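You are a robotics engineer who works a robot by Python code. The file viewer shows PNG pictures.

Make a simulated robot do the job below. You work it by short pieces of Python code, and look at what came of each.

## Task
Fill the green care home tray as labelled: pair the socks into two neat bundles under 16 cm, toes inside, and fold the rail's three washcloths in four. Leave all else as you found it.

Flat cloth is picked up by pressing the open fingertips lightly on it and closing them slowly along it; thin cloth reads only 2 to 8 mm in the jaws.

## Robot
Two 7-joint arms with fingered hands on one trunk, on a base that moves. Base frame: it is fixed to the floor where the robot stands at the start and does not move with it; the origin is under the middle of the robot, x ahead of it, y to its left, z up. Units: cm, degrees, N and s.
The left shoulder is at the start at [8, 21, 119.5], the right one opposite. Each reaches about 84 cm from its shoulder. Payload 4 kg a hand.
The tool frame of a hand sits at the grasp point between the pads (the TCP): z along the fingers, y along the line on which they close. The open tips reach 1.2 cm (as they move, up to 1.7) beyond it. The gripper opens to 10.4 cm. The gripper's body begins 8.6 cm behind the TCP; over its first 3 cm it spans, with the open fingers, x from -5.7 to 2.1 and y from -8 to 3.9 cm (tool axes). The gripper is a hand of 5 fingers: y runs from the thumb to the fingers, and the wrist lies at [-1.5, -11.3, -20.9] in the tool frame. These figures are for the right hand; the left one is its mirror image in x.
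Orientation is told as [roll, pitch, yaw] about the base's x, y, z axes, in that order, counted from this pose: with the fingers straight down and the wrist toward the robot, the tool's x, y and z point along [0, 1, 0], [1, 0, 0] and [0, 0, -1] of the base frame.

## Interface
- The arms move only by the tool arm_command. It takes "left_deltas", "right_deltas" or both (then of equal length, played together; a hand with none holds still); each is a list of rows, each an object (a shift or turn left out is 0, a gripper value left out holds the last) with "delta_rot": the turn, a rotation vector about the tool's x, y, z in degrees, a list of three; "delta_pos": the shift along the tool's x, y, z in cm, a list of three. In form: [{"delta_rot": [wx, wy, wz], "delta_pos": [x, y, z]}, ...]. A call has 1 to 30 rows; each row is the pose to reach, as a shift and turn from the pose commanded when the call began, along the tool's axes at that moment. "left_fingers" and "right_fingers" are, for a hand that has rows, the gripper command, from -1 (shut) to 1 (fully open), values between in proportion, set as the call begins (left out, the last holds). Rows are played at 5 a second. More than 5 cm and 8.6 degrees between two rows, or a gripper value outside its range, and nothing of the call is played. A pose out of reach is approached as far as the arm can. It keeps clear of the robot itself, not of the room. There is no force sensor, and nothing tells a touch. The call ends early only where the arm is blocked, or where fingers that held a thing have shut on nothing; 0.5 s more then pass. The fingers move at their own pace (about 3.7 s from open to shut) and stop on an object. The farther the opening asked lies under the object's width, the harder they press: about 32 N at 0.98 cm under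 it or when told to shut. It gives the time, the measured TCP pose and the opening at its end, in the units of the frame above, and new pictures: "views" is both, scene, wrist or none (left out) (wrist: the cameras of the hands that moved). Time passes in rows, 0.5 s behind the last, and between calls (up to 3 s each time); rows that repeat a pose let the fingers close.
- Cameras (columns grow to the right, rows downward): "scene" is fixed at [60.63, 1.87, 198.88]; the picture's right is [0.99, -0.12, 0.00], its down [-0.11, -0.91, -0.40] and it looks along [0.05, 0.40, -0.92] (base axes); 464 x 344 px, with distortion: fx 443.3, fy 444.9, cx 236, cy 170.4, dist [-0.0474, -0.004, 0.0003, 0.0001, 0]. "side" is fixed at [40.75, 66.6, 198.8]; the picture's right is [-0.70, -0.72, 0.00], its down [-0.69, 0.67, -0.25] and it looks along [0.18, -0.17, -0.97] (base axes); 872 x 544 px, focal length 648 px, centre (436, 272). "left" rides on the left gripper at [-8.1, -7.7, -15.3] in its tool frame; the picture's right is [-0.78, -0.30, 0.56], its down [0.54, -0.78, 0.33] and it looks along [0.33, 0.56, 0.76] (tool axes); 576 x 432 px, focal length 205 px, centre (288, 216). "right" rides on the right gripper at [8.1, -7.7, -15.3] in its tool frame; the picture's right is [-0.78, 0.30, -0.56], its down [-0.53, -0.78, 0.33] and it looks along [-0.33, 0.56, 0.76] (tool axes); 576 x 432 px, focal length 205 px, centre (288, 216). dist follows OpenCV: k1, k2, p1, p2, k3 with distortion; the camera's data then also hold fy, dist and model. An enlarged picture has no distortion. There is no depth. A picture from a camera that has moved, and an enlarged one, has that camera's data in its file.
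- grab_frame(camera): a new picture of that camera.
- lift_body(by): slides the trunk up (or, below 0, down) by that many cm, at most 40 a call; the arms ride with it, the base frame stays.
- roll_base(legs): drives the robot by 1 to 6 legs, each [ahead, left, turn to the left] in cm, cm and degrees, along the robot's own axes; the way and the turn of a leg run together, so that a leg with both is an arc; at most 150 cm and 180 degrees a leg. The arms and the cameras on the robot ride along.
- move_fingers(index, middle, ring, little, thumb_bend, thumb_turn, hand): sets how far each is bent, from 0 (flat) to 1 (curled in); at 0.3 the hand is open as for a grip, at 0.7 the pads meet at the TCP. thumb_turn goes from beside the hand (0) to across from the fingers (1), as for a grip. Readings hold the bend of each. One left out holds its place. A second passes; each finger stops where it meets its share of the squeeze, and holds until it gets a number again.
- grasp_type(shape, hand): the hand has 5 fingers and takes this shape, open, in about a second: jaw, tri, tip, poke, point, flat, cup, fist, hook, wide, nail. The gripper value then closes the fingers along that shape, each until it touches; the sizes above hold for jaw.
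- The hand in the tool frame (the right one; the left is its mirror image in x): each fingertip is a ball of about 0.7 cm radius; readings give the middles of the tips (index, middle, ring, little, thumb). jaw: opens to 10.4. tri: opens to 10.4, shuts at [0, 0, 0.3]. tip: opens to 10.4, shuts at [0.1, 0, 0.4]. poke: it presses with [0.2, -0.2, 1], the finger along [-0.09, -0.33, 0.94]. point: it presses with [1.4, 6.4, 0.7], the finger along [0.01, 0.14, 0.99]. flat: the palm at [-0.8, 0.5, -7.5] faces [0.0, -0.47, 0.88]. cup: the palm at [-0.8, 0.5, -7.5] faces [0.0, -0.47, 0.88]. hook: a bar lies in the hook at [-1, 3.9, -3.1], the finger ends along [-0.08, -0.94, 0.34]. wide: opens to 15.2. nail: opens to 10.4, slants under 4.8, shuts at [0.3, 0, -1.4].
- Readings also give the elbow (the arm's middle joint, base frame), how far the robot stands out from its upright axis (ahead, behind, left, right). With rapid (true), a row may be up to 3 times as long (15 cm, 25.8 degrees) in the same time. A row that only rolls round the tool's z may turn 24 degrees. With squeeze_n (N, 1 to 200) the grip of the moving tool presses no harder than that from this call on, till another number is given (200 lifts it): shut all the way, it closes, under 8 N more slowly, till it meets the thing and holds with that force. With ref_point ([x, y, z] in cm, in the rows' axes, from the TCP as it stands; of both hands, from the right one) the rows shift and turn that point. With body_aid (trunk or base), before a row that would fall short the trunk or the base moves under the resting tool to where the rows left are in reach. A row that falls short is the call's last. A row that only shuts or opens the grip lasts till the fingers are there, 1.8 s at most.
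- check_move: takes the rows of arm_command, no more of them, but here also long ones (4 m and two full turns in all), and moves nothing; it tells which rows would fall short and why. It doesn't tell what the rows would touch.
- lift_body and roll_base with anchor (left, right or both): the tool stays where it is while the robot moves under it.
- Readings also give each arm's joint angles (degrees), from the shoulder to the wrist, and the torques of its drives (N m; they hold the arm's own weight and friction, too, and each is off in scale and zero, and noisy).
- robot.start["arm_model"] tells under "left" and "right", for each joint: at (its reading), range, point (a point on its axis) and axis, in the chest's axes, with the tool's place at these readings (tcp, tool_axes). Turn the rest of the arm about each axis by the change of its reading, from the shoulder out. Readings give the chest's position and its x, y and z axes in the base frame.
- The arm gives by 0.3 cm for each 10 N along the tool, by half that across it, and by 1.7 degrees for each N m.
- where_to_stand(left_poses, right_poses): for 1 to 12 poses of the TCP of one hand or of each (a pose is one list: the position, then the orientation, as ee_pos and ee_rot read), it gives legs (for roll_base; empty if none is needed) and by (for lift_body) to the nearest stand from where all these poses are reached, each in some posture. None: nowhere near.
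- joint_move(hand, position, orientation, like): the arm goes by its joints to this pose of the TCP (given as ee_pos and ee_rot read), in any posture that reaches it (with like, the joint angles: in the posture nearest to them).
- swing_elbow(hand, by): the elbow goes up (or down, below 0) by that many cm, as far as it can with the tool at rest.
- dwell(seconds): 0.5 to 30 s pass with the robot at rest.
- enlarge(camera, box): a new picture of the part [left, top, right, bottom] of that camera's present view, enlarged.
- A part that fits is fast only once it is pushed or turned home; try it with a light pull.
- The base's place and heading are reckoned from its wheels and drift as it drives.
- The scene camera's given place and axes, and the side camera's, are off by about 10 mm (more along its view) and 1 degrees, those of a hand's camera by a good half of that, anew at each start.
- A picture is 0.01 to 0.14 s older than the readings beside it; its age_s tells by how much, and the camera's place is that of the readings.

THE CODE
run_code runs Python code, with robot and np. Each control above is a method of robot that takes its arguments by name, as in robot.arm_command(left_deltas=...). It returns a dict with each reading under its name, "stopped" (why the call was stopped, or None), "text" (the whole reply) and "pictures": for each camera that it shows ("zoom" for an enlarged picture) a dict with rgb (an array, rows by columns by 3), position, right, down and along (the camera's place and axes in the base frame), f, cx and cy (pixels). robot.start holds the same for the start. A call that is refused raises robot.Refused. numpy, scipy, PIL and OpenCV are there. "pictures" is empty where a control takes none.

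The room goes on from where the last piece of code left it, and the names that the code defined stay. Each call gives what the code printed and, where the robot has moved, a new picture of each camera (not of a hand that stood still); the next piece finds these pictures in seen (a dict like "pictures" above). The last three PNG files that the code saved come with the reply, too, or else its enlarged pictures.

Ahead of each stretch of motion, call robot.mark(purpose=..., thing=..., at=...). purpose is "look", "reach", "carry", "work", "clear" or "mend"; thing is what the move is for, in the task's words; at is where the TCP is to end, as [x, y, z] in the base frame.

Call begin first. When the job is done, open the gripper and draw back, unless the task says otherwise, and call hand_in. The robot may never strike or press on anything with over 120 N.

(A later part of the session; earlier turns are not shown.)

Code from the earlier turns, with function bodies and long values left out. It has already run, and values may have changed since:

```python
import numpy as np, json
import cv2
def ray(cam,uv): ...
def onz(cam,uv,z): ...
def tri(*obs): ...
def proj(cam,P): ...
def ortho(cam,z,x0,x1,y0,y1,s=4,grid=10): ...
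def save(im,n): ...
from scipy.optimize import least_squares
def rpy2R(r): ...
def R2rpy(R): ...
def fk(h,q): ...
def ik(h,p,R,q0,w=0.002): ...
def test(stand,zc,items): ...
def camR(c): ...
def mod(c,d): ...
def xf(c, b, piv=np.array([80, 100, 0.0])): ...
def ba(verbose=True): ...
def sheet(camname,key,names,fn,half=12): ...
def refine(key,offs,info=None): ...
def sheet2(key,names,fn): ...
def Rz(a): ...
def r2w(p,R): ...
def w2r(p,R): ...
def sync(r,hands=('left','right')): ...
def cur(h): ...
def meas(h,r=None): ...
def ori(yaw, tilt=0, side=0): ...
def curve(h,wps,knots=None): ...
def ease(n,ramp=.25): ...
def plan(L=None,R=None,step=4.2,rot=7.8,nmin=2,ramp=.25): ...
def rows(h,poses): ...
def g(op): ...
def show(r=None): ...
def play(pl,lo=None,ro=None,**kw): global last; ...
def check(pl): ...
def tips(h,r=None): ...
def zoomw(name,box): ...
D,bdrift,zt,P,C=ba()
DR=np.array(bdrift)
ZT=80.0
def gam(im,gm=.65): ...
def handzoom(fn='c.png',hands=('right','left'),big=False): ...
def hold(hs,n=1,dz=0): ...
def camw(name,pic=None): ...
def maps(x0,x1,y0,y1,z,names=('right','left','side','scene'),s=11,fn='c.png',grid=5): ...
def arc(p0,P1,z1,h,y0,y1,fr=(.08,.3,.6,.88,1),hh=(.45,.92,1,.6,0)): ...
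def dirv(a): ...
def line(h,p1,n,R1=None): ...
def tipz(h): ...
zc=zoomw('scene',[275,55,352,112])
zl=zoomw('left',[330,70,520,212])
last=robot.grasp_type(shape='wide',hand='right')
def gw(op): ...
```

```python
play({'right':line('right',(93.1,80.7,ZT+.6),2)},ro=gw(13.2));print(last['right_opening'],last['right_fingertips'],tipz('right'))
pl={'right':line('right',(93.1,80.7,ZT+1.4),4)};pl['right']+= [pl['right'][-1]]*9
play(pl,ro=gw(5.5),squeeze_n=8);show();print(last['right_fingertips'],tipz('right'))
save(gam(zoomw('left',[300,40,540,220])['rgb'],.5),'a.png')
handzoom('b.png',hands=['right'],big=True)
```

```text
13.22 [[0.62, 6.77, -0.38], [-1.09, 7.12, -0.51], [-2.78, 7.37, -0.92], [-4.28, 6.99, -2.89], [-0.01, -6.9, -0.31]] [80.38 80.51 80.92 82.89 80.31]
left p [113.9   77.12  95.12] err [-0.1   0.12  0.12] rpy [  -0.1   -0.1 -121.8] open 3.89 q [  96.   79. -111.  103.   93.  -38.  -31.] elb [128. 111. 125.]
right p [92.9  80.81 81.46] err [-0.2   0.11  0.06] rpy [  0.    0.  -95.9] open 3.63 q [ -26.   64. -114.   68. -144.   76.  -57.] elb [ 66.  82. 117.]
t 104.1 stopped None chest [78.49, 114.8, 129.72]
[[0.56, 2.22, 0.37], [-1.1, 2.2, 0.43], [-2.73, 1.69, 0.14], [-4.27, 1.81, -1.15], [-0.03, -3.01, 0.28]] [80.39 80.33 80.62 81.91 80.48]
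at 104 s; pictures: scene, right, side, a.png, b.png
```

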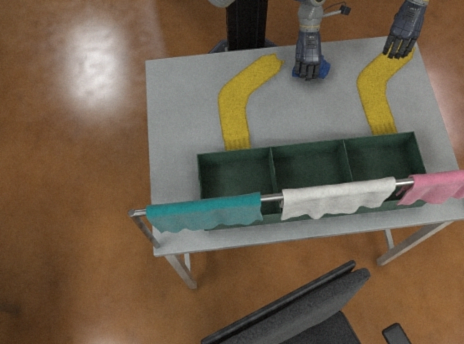

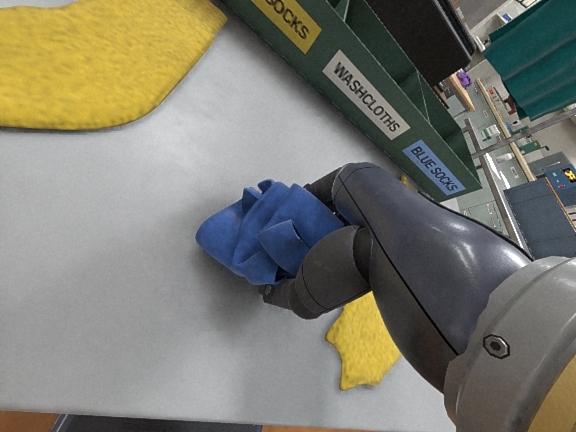

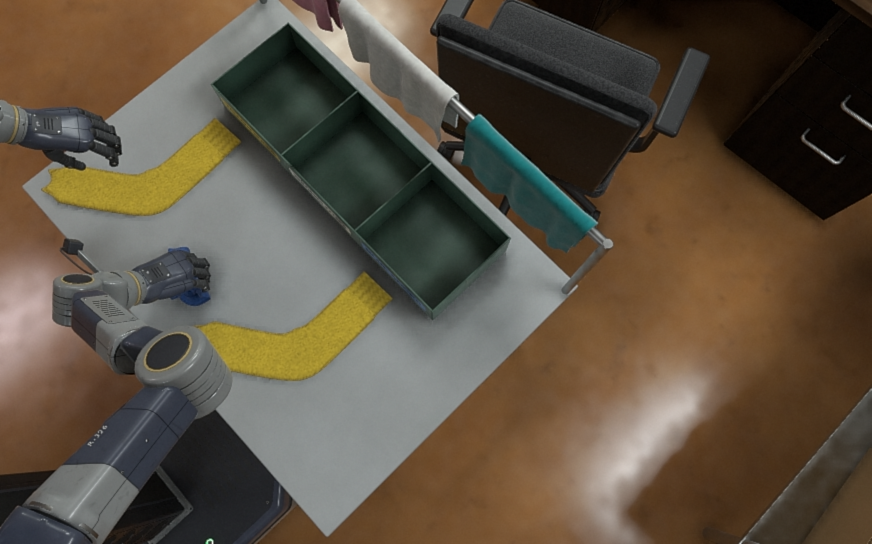

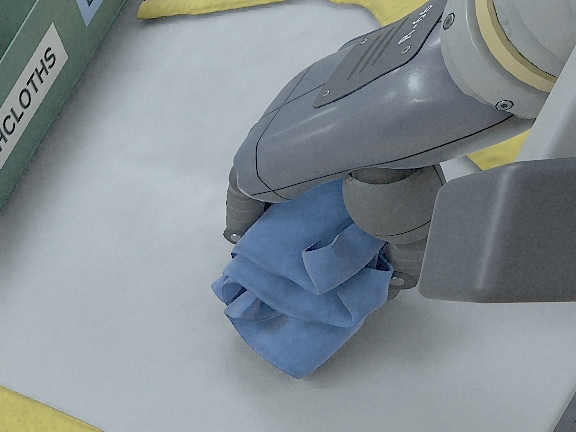

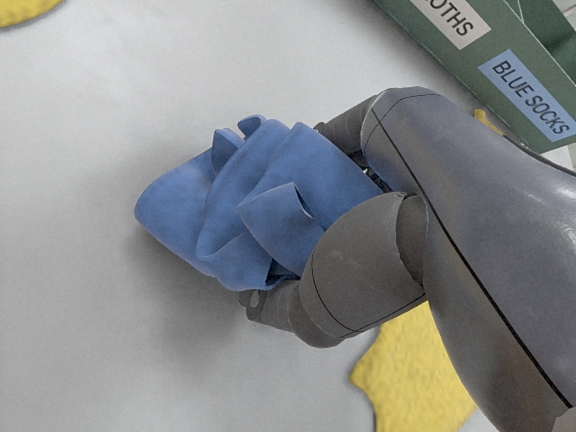

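```python
robot.mark(purpose='carry',thing='blue sock bundle to BLUE SOCKS',at=[65,40.7,ZT+2.8])
play(plan(R=[((93,80.5,ZT+5),),((90,76,ZT+12),ori(-95,2))],step=2.5));print(last['right_opening'])
save(gam(zoomw('left',[250,0,530,210])['rgb'],.5),'a.png')
handzoom('b.png',hands=['right'],big=True)
```

```text
2.93
at 107 s; pictures: scene, right, side, a.png, b.png
```

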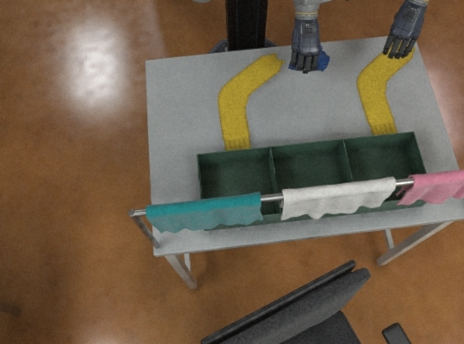

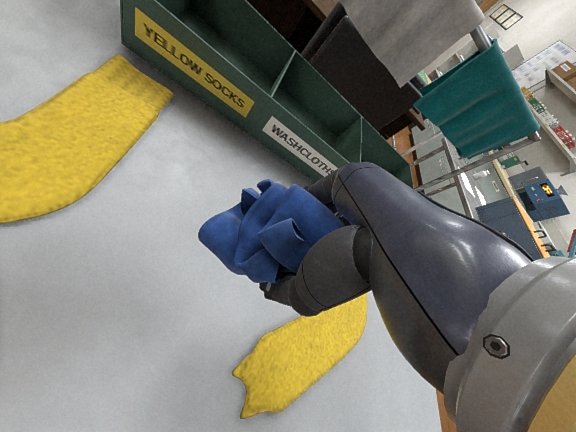

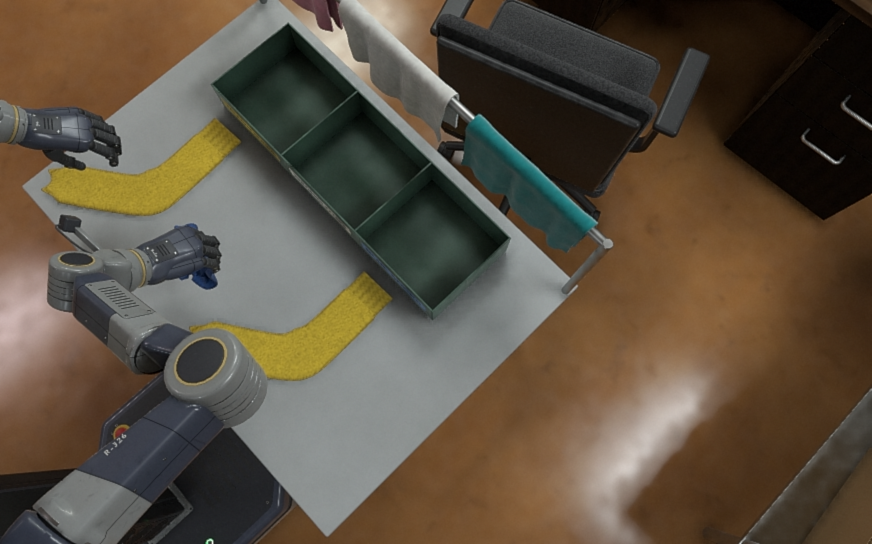

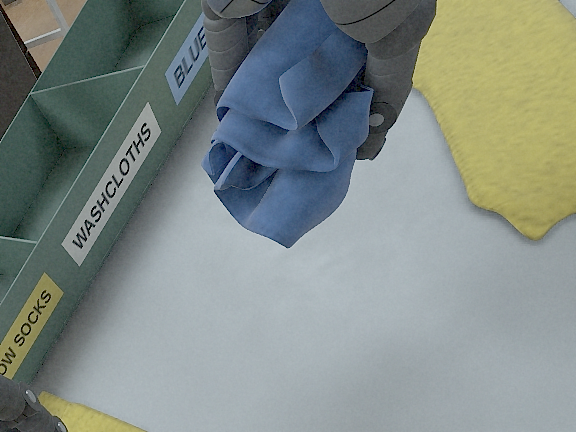

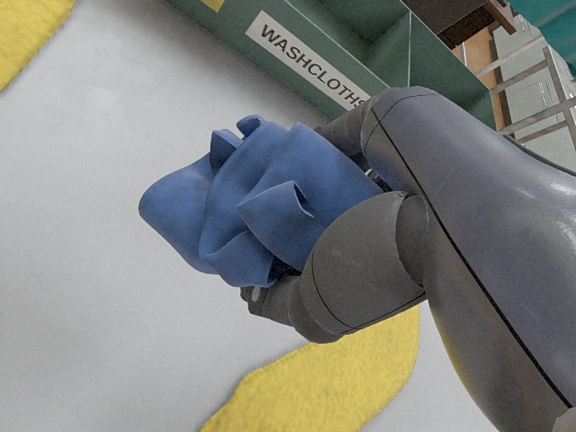

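```python
pl=plan(R=[((78,60,ZT+14.5),ori(-93,7)),((66.2,44.5,ZT+13),ori(-91,9)),((65.8,43.3,ZT+7),),((65.8,43.2,ZT+2.8),)],step=3.6)
play(pl);show()
handzoom('b.png',hands=['right'],big=True)
save(gam(zoomw('side',[330,150,530,320])['rgb'],.5),'a.png')
```

```text
left p [113.88  77.11  95.12] err [-0.12  0.11  0.12] rpy [  -0.1   -0.1 -121.8] open 3.89 q [  96.   79. -111.  103.   93.  -38.  -31.] elb [128. 111. 125.]
right p [65.62 43.35 82.88] err [-0.18  0.15  0.08] rpy [  0.1  -9.  -90.9] open 1.91 q [  -3.   64. -109.   10. -110.   18. -138.] elb [ 56.  80. 117.]
t 115.2 stopped None chest [78.39, 114.72, 129.75]
at 115 s; pictures: scene, right, side, b.png, a.png
```

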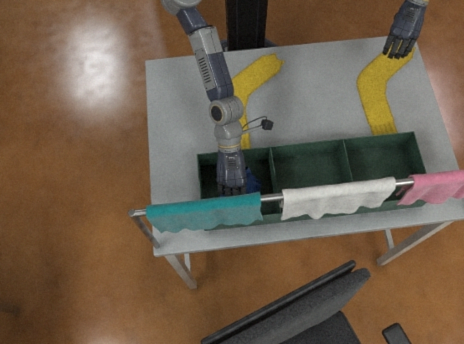

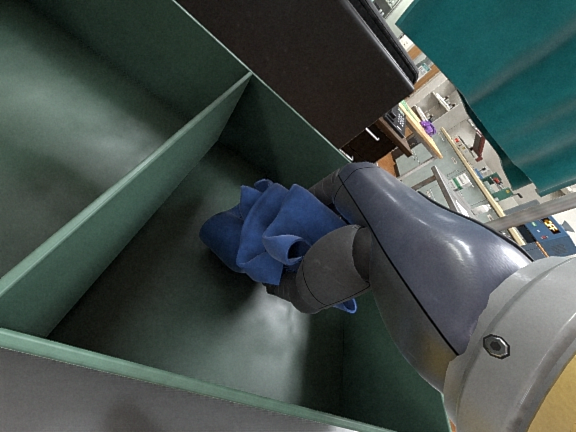

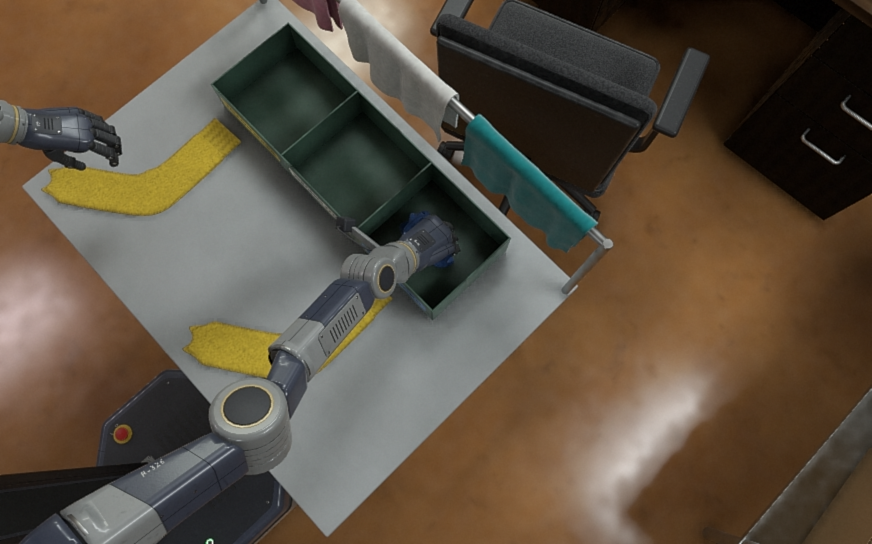

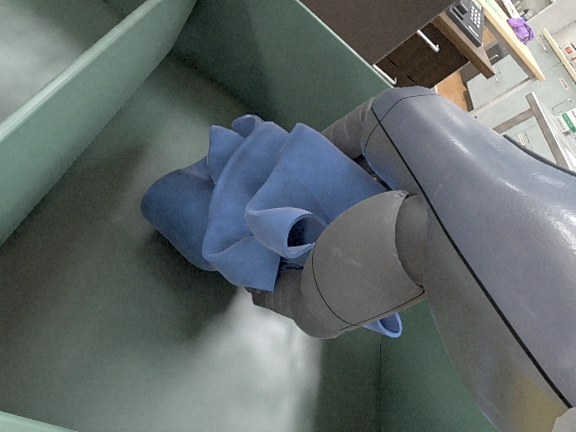

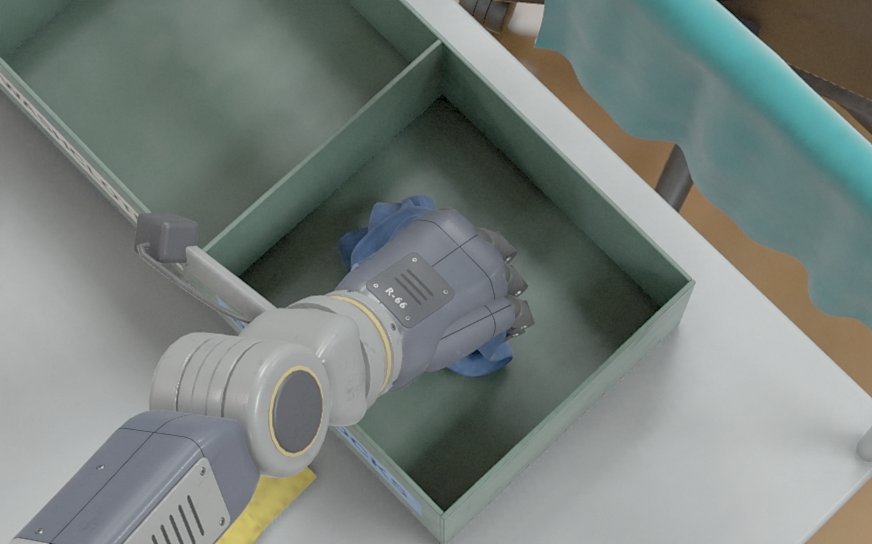

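```python
robot.mark(purpose='clear',thing='blue sock bundle',at=[70,55,ZT+18])
play(hold(['right'],14),ro=gw(11.3));print(last['right_opening'],last['right_fingertips'])
handzoom('b.png',hands=['right'],big=True)
play(plan(R=[((65.8,43.4,ZT+8),),((66.5,46,ZT+15),),((74,58,ZT+18),ori(-90,0))],step=3.5));show()
save(gam(zoomw('side',[380,180,520,300])['rgb'],.5),'a.png')
maps(53,80,32,56,ZT+2,names=('right','scene'),s=18)
```

```text
11.22 [[0.65, 6.28, 0.02], [-1.12, 6.32, 0.21], [-2.67, 6.45, -0.2], [-4.22, 6.03, -2.23], [-0.01, -6.38, 0.03]]
left p [113.9   77.11  95.11] err [-0.1   0.11  0.11] rpy [  -0.1   -0.1 -121.8] open 3.89 q [  96.   79. -111.  103.   93.  -38.  -31.] elb [128. 111. 125.]
right p [73.79 58.12 98.02] err [-0.21  0.12  0.02] rpy [  0.2  -0.2 -90.1] open 11.22 q [  15.   91. -115.   78. -124.   53.  -99.] elb [ 47.  80. 131.]
t 122.1 stopped None chest [78.39, 114.73, 129.75]
at 122 s; pictures: scene, right, side, b.png, a.png, c.png
```

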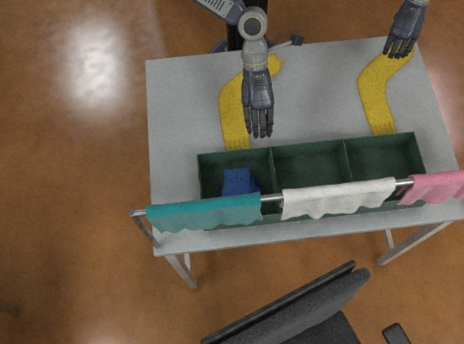

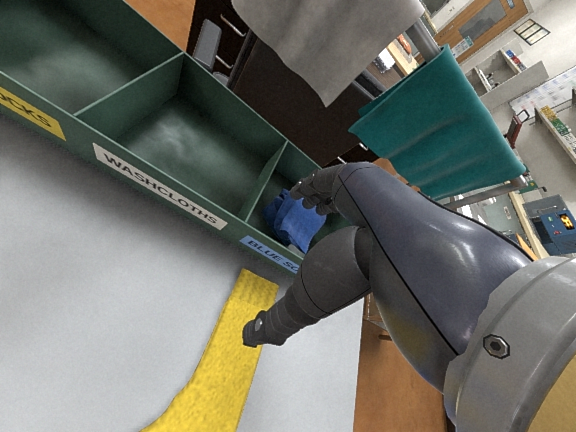

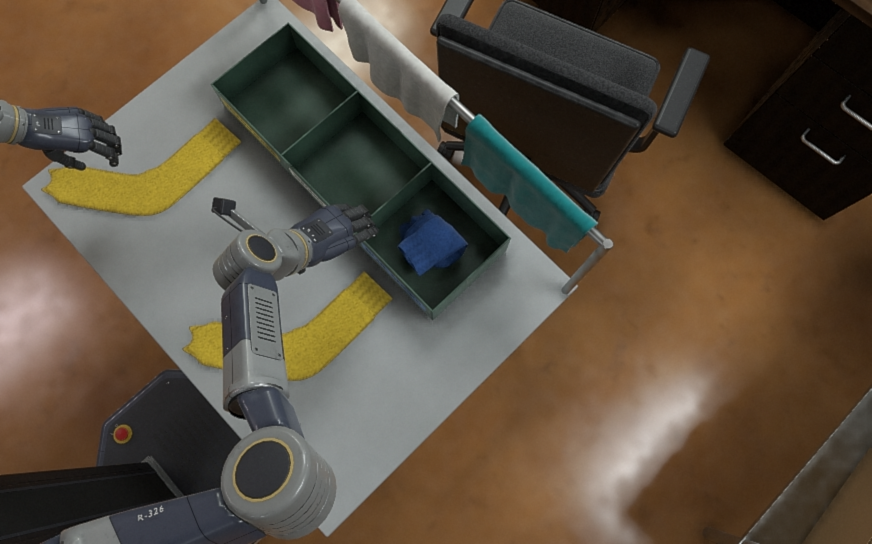

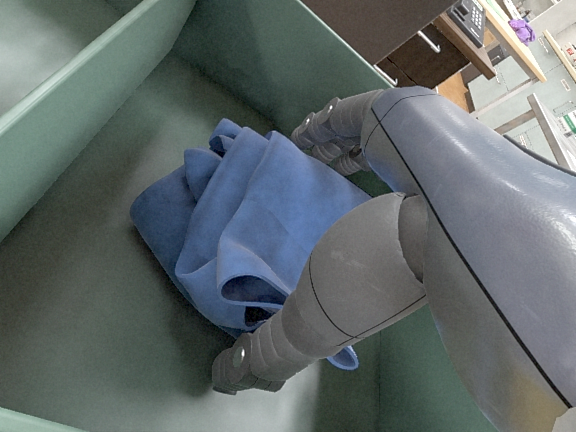

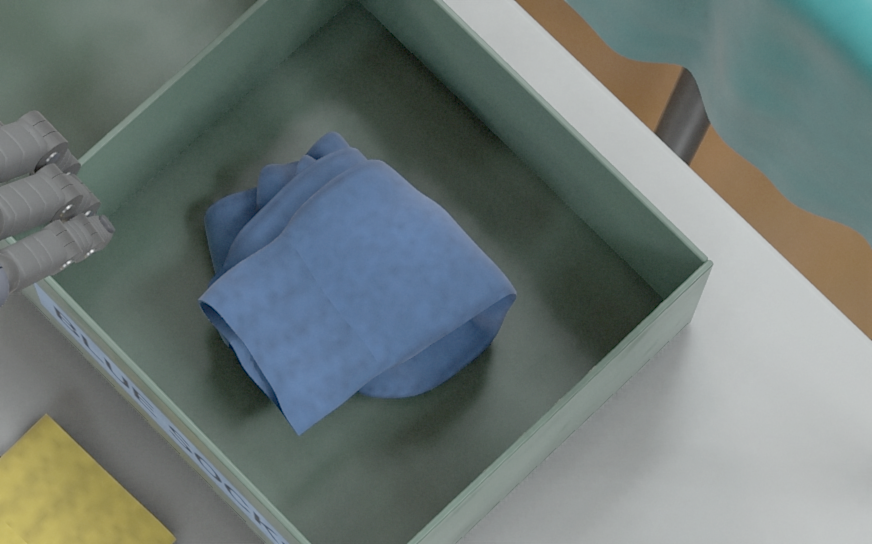

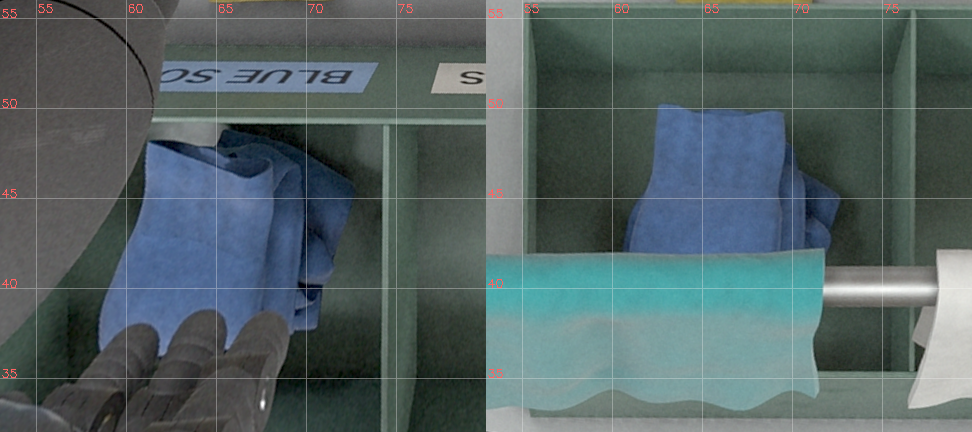

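```python
robot.mark(purpose='reach',thing='yellow socks',at=[96,55,ZT+18])
last=robot.grasp_type(shape='jaw',hand='right')
last=robot.roll_base(legs=[[0.6,22,1.1]]);sync(last);print(last['stopped'],last['robot x, y, heading']);show()
def sheetw(camname,names,fn,PP=None):
    PP=PP or P
    raw=robot.grab_frame(camera=camname)['pictures'][camname];cw=camw(camname,raw);H,W=raw['rgb'].shape[:2];tiles=[];info={}
    for n in names:
        if (PP[n]-cw['position'])@cw['along']<2: continue
        uv=proj(cw,PP[n])
        if not(2<uv[0]<W-2 and 2<uv[1]<H-2): continue
        w,h=W/6,H/6
        l=int(np.clip(uv[0]-w/2,0,W-w-1));t=int(np.clip(uv[1]-h/2,0,H-h-1))
        z=robot.enlarge(camera=camname,box=[l,t,l+int(np.ceil(w)),t+int(np.ceil(h))])['pictures']['zoom']
        c=proj(camw(camname,z),PP[n])
        im=gam(cv2.warpAffine(z['rgb'],np.array([[1,0,80-c[0]],[0,1,80-c[1]]]),(160,160),flags=cv2.INTER_CUBIC),.6)
        for a in(0,1):
            for s in(-1,1):
                p0=[80,80];p1=[80,80];p0[a]+=s*4;p1[a]+=s*12;cv2.line(im,tuple(p0),tuple(p1),(255,0,0),1)
        cv2.putText(im,n,(2,14),0,.5,(255,0,255),1);im[0]=0;im[:,0]=0
        tiles.append(im);info[n]=(z,c,PP[n].copy(),camname)
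    while len(tiles)%6 or not tiles: tiles.append(np.zeros((160,160,3),np.uint8))
    save(np.vstack([np.hstack(tiles[i:i+6]) for i in range(0,len(tiles),6)]),fn)
    return info
def reloc(*pairs):
    global DR
    ob=[(inf[n],np.array(o,float)) for inf,offs in pairs for n,o in offs.items()]
    def f(b): return np.concatenate([(proj(xf(mod(z,D[cn]),b),Pw)-(c+o))/z['f']*np.linalg.norm(Pw-z['position']) for (z,c,Pw,cn),o in ob]+[(b-DR)*[.02,.02,.1]])
    s=least_squares(f,DR,loss='soft_l1',f_scale=.3);print('drift',DR,'->',s.x,'res cm',s.fun[:-3].round(2));DR=s.x
names=['y1c1','y1c2','y2c1','y2c2','y1t1','y1t2','y2t1','y2t2','T1','T2']
IR=sheetw('right',names,'a.png');IL=sheetw('left',names,'b.png')
```

```text
None [99.54, 114.24, -90.8]
left p [136.06  76.86  95.03] err [0. 0. 0.] rpy [   0.    -0.1 -121. ] open 3.89 q [  96.   79. -111.  103.   93.  -38.  -31.] elb [150. 110. 125.]
right p [96.28 57.31 98.02] err [0. 0. 0.] rpy [  0.1  -0.2 -89.2] open 9.92 q [  15.   91. -115.   78. -124.   53.  -99.] elb [ 68.  78. 131.]
t 125.3 stopped None chest [99.96, 113.74, 129.75]
at 125 s; pictures: scene, right, left, side, a.png, b.png
```

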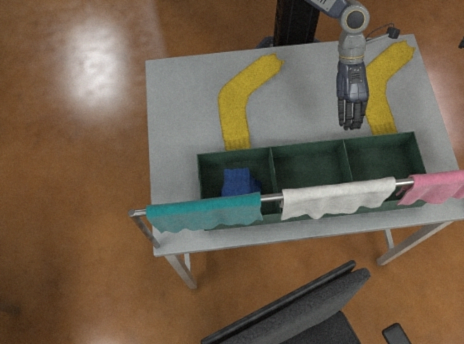

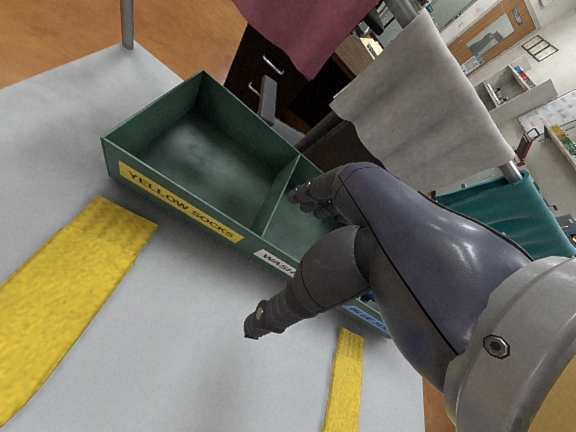

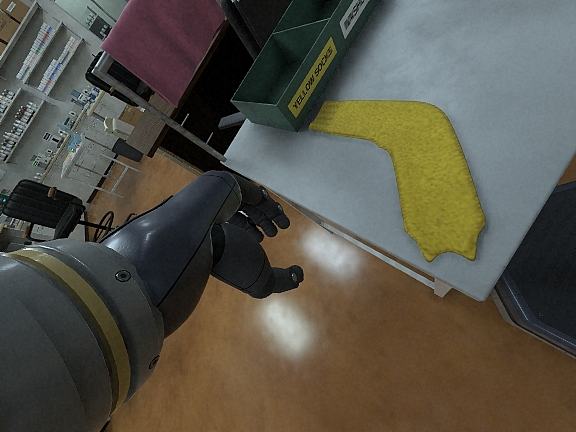

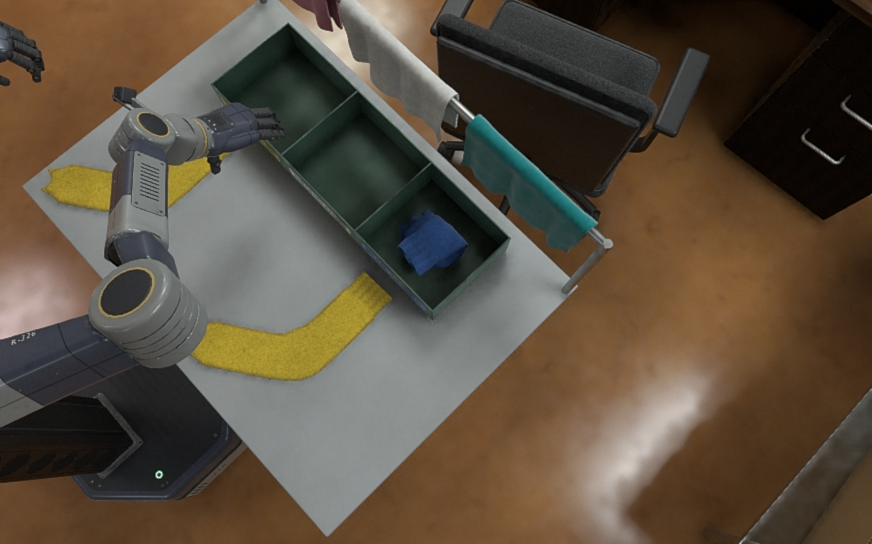

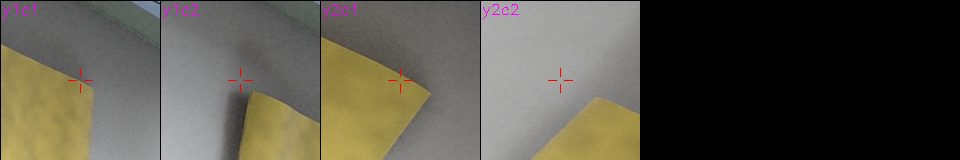

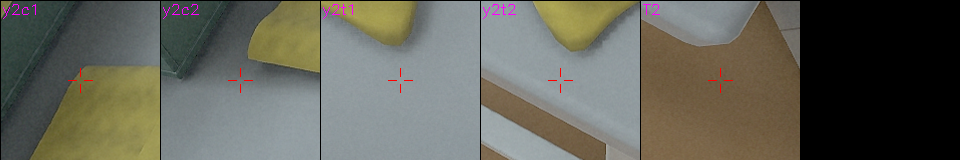

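```python
reloc((IR,{'y1c1':(14,8),'y1c2':(13,11),'y2c1':(31,13),'y2c2':(37,17)}),(IL,{'y2c1':(4,-14),'y2c2':(8,-20),'y2t1':(-2,-34),'y2t2':(15,-29),'T2':(4,-32)}))
ZT=80.0
zs=zoomw('side',[170,255,410,405]);save(gam(ortho(zs,80.4,60,90,51,93,s=20,grid=2),.7),'a.png')
zc=zoomw('scene',[205,40,305,160]);save(gam(ortho(zc,80.4,60,90,51,93,s=20,grid=2),.7),'b.png')
maps(104,134,50,93,80.4,names=('right','left'),s=18,grid=2)
```

```text
drift [0.67 2.76 0.6 ] -> [1.19 2.75 0.79] res cm [-0.07  0.03  0.04 -0.08  0.01 -0.01  0.08 -0.06  0.15 -0.08 -0.02  0.13  0.19  0.09 -0.22  0.01  0.01 -0.03]
at 125 s; pictures: a.png, b.png, c.png
```

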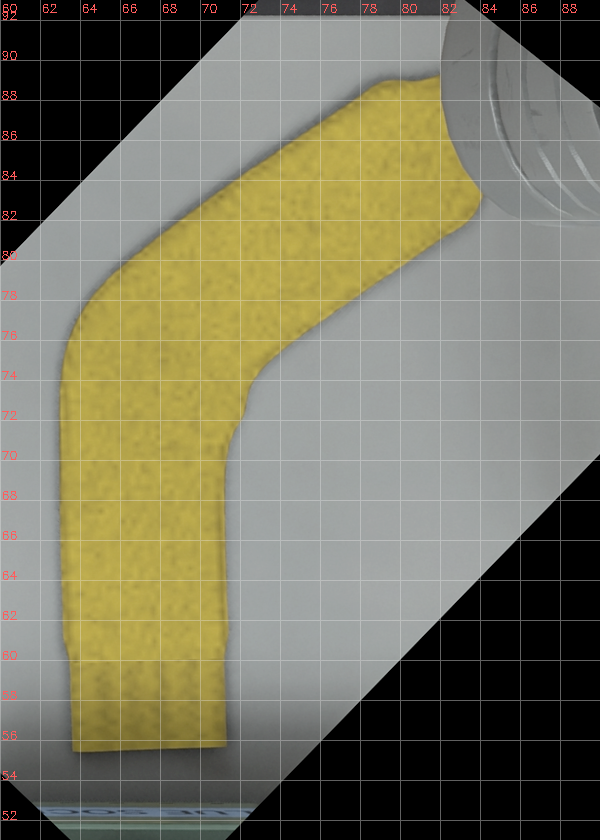

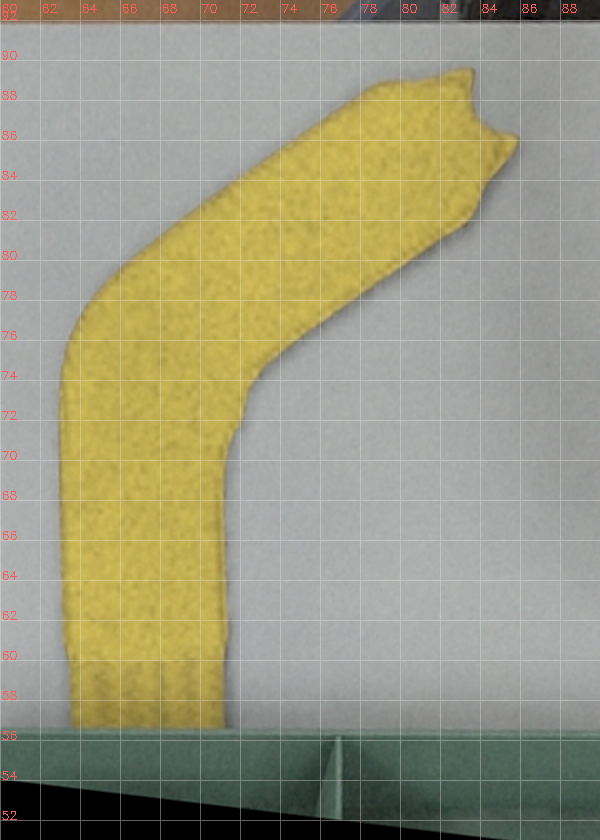

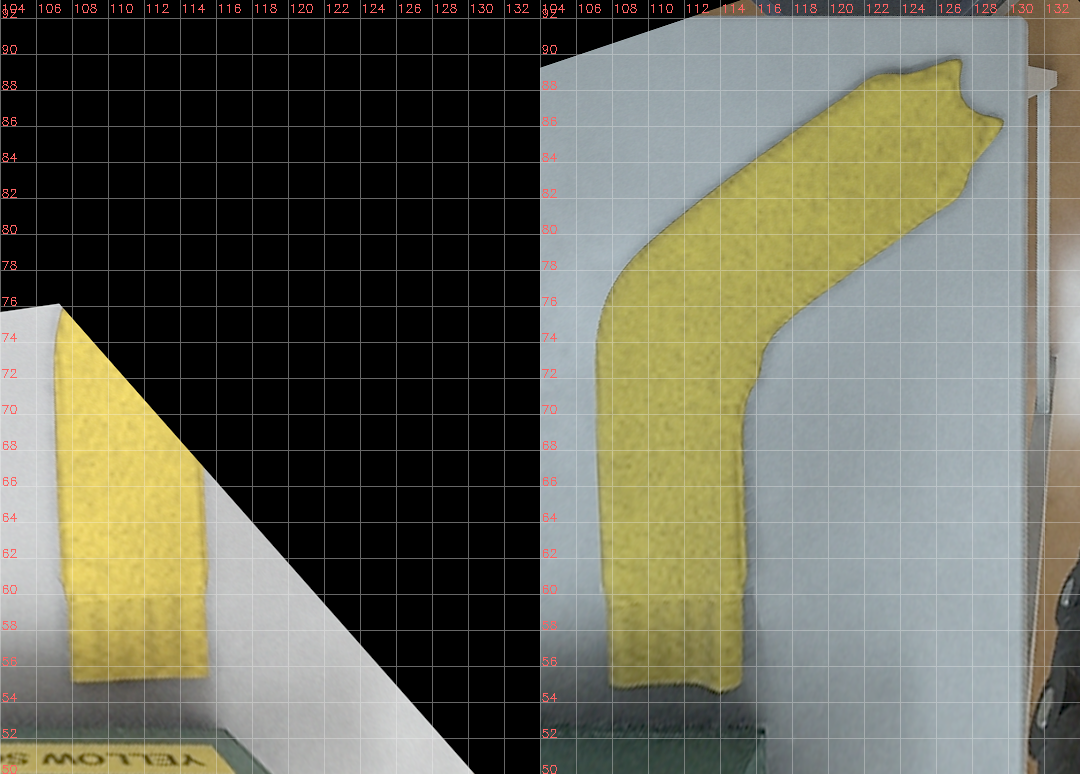

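```python
robot.mark(purpose='reach',thing='yellow sock (toe and cuff)',at=[81.7,83.8,ZT+1.2])
u=dirv(34);G=np.array([83.8,87.1])-1.0*u
pl=plan(L=[((105,84,ZT+13),ori(-135,2)),((*(G+[1.5,0]),ZT+5.5),ori(-146,4.5)),((*G,ZT+1.8),)],
        R=[((80,61,ZT+15),ori(-89,0)),((70.5,61.5,ZT+10),ori(-90,-1)),((69.3,61.5,ZT+7.5),)],step=4.2);check(pl)
play(pl,lo=2.2,ro=2.2,squeeze_n=15);show()
handzoom('b.png',hands=['left'])
```

```text
22 rows: every row is in reach
left fingertips at the last pose, as now bent (base frame): [[78.8, 82.8, 81.6], [79.7, 81.4, 81.6], [80.6, 80.1, 82.0], [81.3, 78.7, 83.2], [83.7, 85.3, 81.2]]
right fingertips at the last pose, as now bent (base frame): [[67.9, 53.1, 87.1], [66.2, 52.9, 87.0], [64.6, 53.0, 87.4], [63.0, 53.2, 89.3], [67.5, 64.9, 87.4]]
left p [82.81 86.51 81.83] err [-0.16 -0.03  0.03] rpy [   0.    -4.4 -145.9] open 2.09 q [  2.  21. -81.  83.   2. -49.  29.] elb [123.  95. 102.]
right p [69.19 61.42 87.51] err [-0.11 -0.08  0.01] rpy [  0.    0.9 -90. ] open 2.02 q [  53.   84. -128.   79. -133.   25. -116.] elb [ 54.  90. 128.]
t 130.7 stopped None chest [99.5, 113.77, 129.73]
at 131 s; pictures: scene, right, left, side, b.png
```

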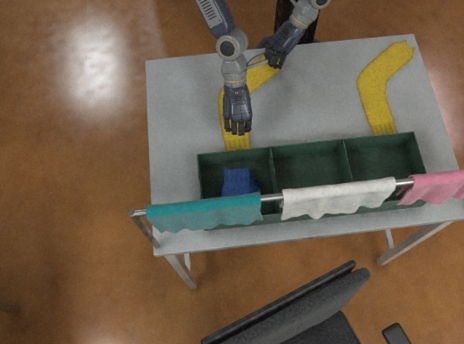

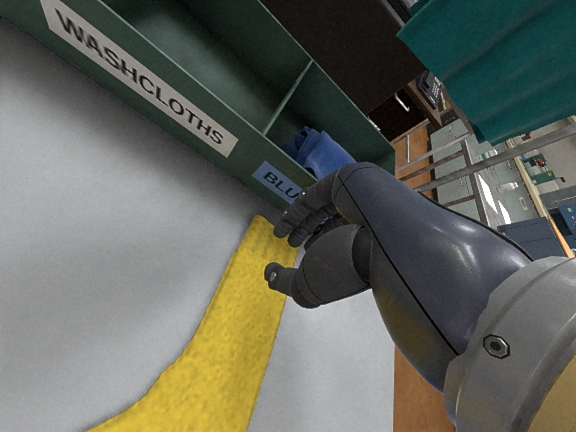

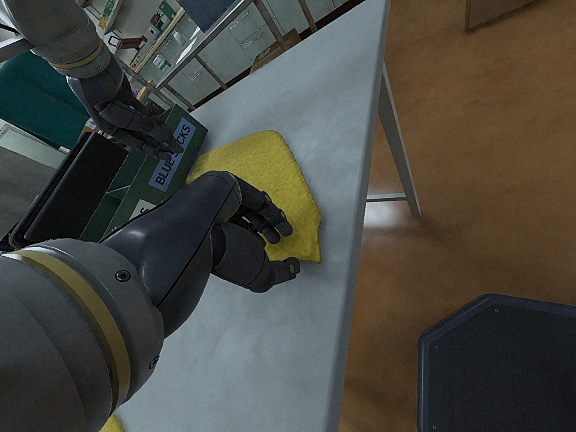

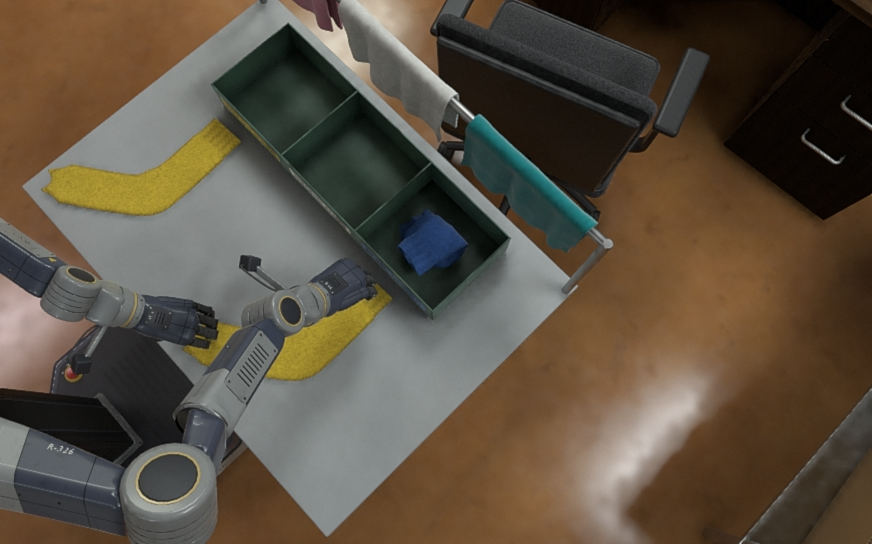

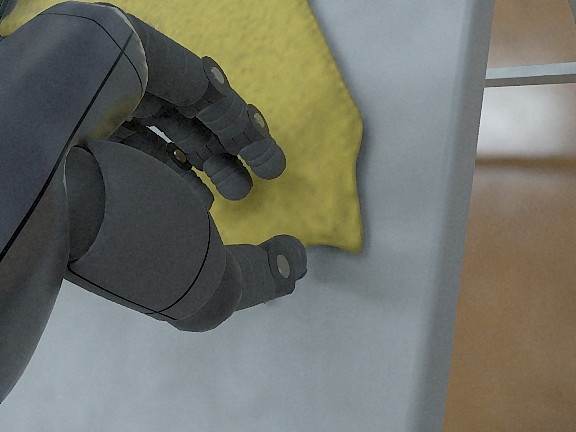

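```python
play({'left':line('left',np.r_[G,ZT+1.05],2)});print(tipz('left'))
play({'left':line('left',np.r_[G-.9*u,ZT+1.1],5)},lo=0);print(tipz('left'),last['left_fingertips'])
handzoom('b.png',hands=['left'])
p=cur('left')[0]
play(plan(L=[((*(p[:2]+.5*dirv(65)),ZT+1.8),),((*(p[:2]+3.6*dirv(65)),ZT+2.0),)],step=1.2));show()
maps(58,90,50,93,80.4,names=('right','left'),s=16,grid=2)
```

```text
[80.43 80.37 80.76 81.99 80.23]
[80.29 80.26 80.71 81.91 80.13] [[-0.6, 0.18, 0.43], [1.17, 0.1, 0.45], [2.75, 0.07, 0.0], [4.35, 0.17, -1.2], [-0.01, -0.92, 0.5]]
left p [83.62 89.34 82.03] err [-0.13  0.04  0.03] rpy [   0.    -4.4 -145.9] open 0.0 q [  8.  15. -86.  88.  -3. -51.  28.] elb [124.  98. 101.]
right p [69.18 61.44 87.49] err [-0.12 -0.06 -0.01] rpy [  0.   1. -90.] open 2.02 q [  53.   84. -128.   79. -133.   24. -116.] elb [ 54.  90. 128.]
t 134.8 stopped None chest [99.5, 113.79, 129.74]
at 135 s; pictures: scene, left, side, b.png, c.png
```

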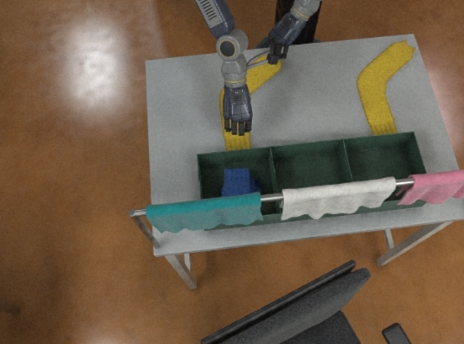

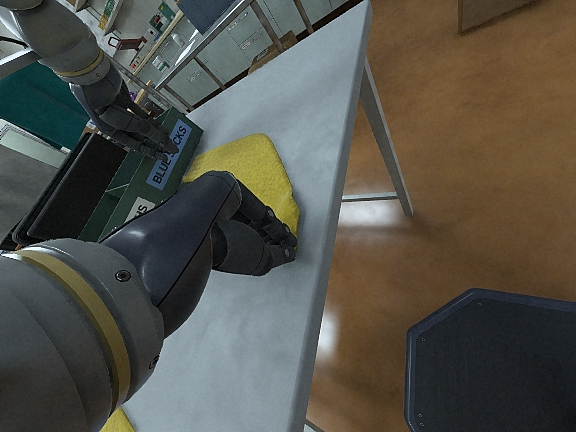

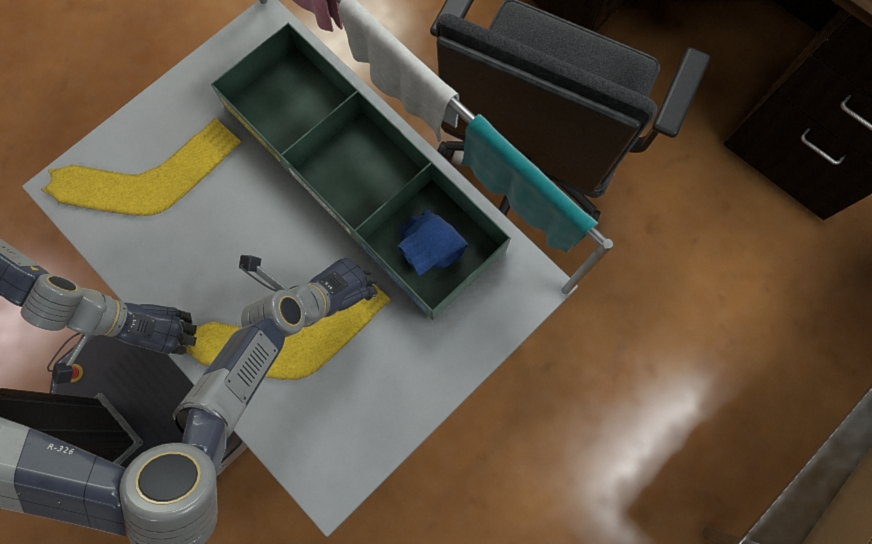

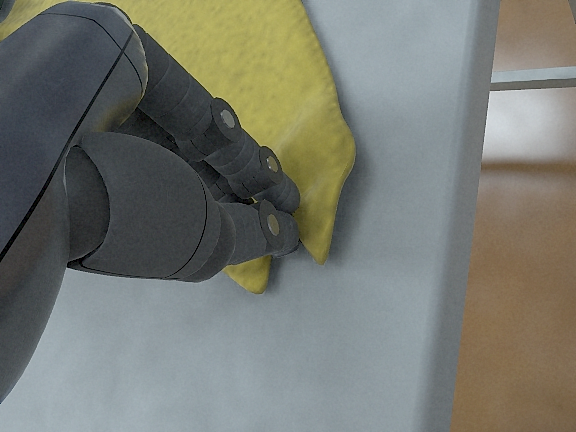

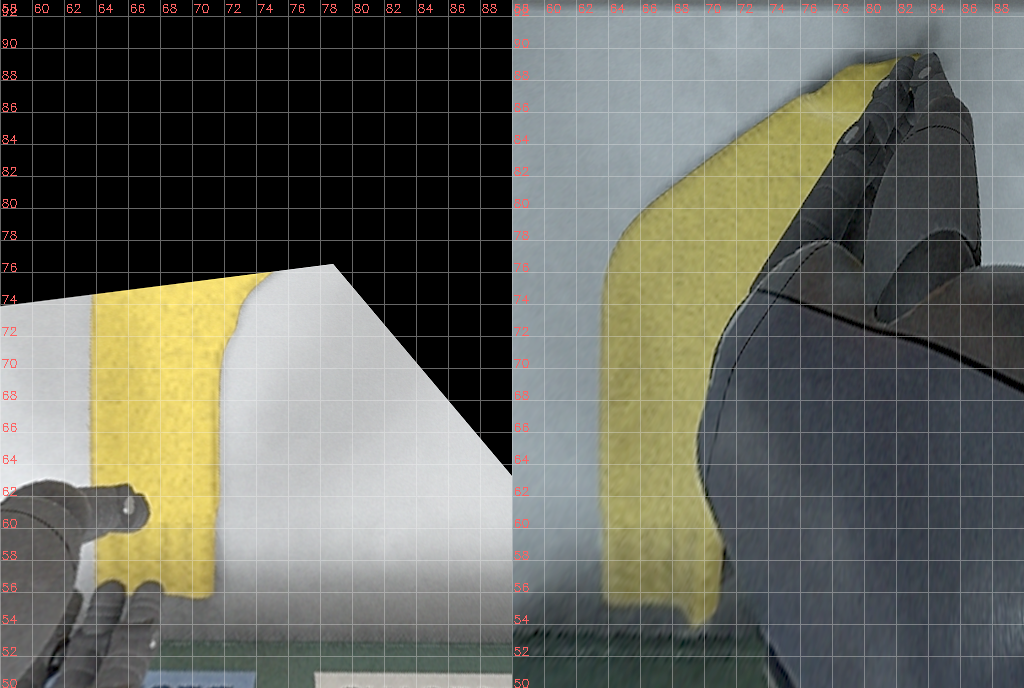

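```python
zc=zoomw('scene',[225,35,305,95]);save(gam(ortho(zc,80.4,70,92,74,94,s=25,grid=2),.7),'a.png')
zs=zoomw('side',[130,290,275,381]);save(gam(ortho(zs,80.4,70,92,74,94,s=25,grid=2),.7),'b.png')
handzoom('c.png',hands=['left'])
```

```text
at 136 s; pictures: a.png, b.png, c.png
```

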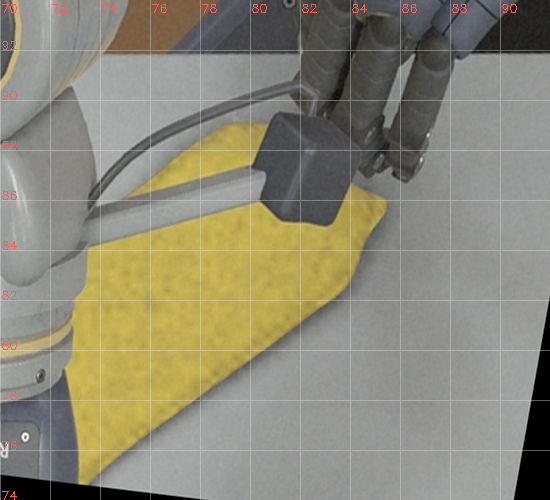

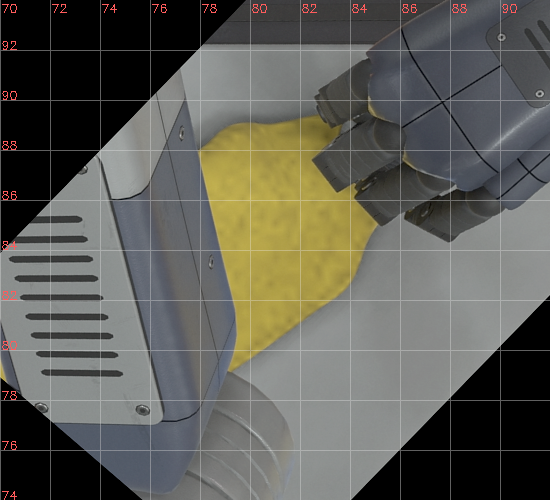

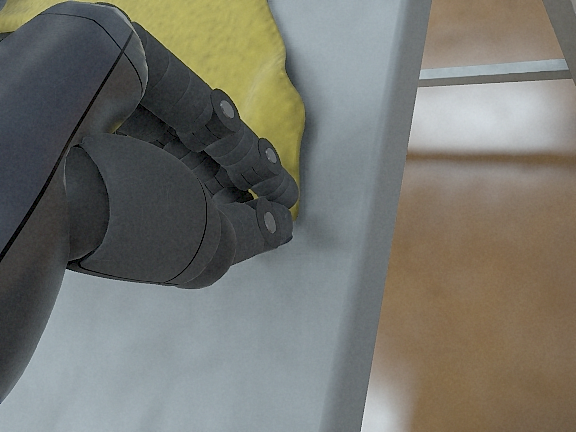

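```python
robot.mark(purpose='mend',thing='yellow toe slipped: grip it again',at=[81,83.3,ZT+1.1])
G=np.array([83.5,87.0])-1.7*u
pl=plan(L=[((83.0,87.6,ZT+3.2),ori(-146,4)),((*G,ZT+2.6),),((*G,ZT+1.7),)],step=.9)
play(pl,lo=3.8);print(last['left_opening'])
play({'left':line('left',np.r_[G,ZT+1.05],2)});print(tipz('left'))
pl={'left':line('left',np.r_[G-1.6*u,ZT+1.1],7)};pl['left']+=[pl['left'][-1]]
play(pl,lo=0);print(tipz('left'),last['left_fingertips'])
handzoom('b.png',hands=['left'])
```

```text
3.59
[80.41 80.43 80.81 82.1  80.18]
[80.35 80.18 80.67 81.98 80.15] [[-0.54, 0.16, 0.4], [1.08, 0.19, 0.57], [2.84, -0.03, 0.06], [4.38, 0.22, -1.24], [0.06, -1.2, 0.51]]
at 141 s; pictures: scene, left, side, b.png
```

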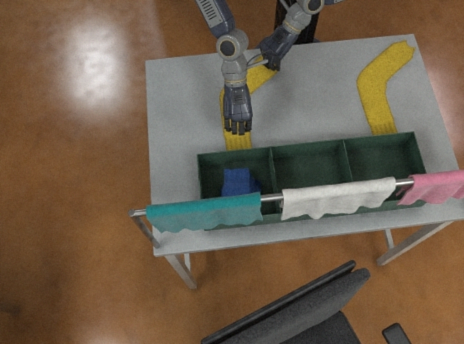

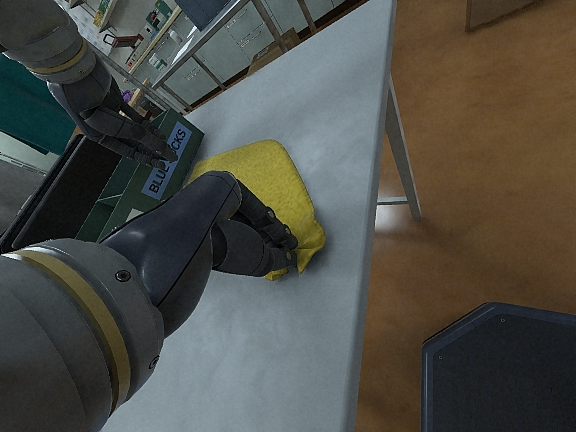

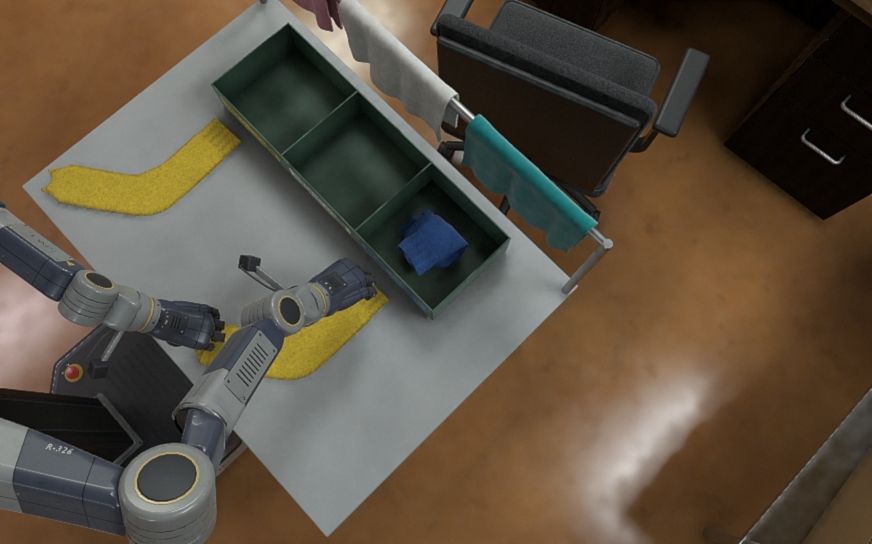

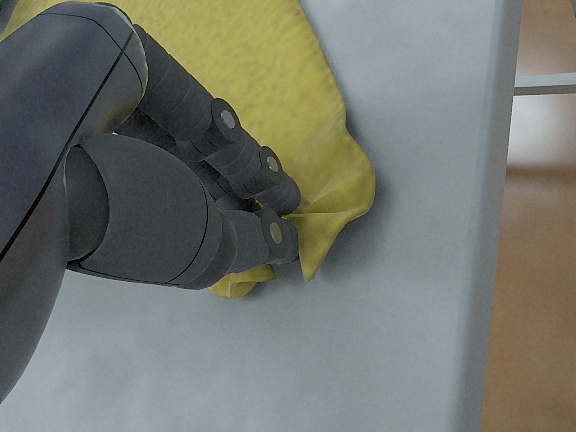

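```python
robot.mark(purpose='carry',thing='yellow sock onto its mate',at=[111,55,ZT+2.2])
pT=cur('left')[0].copy();print(pT)
play(plan(L=[((*(pT[:2]+.5*dirv(68)),ZT+1.8),),((*(pT[:2]+3.8*dirv(68)),ZT+2.0),)],step=1.2));show()
maps(58,90,50,93,80.4,names=('right','left'),s=16,grid=2)
```

```text
[80.76 85.15 81.1 ]
left p [82.03 88.72 82.07] err [-0.16  0.04  0.07] rpy [  -0.1   -3.9 -146. ] open 0.0 q [ -2.  20. -80.  84.  -1. -51.  32.] elb [122.  96. 101.]
right p [69.18 61.44 87.5 ] err [-0.12 -0.06  0.  ] rpy [  0.   1. -90.] open 2.02 q [  53.   84. -128.   79. -133.   25. -116.] elb [ 54.  90. 128.]
t 142.2 stopped None chest [99.49, 113.79, 129.72]
at 142 s; pictures: scene, left, side, c.png
```

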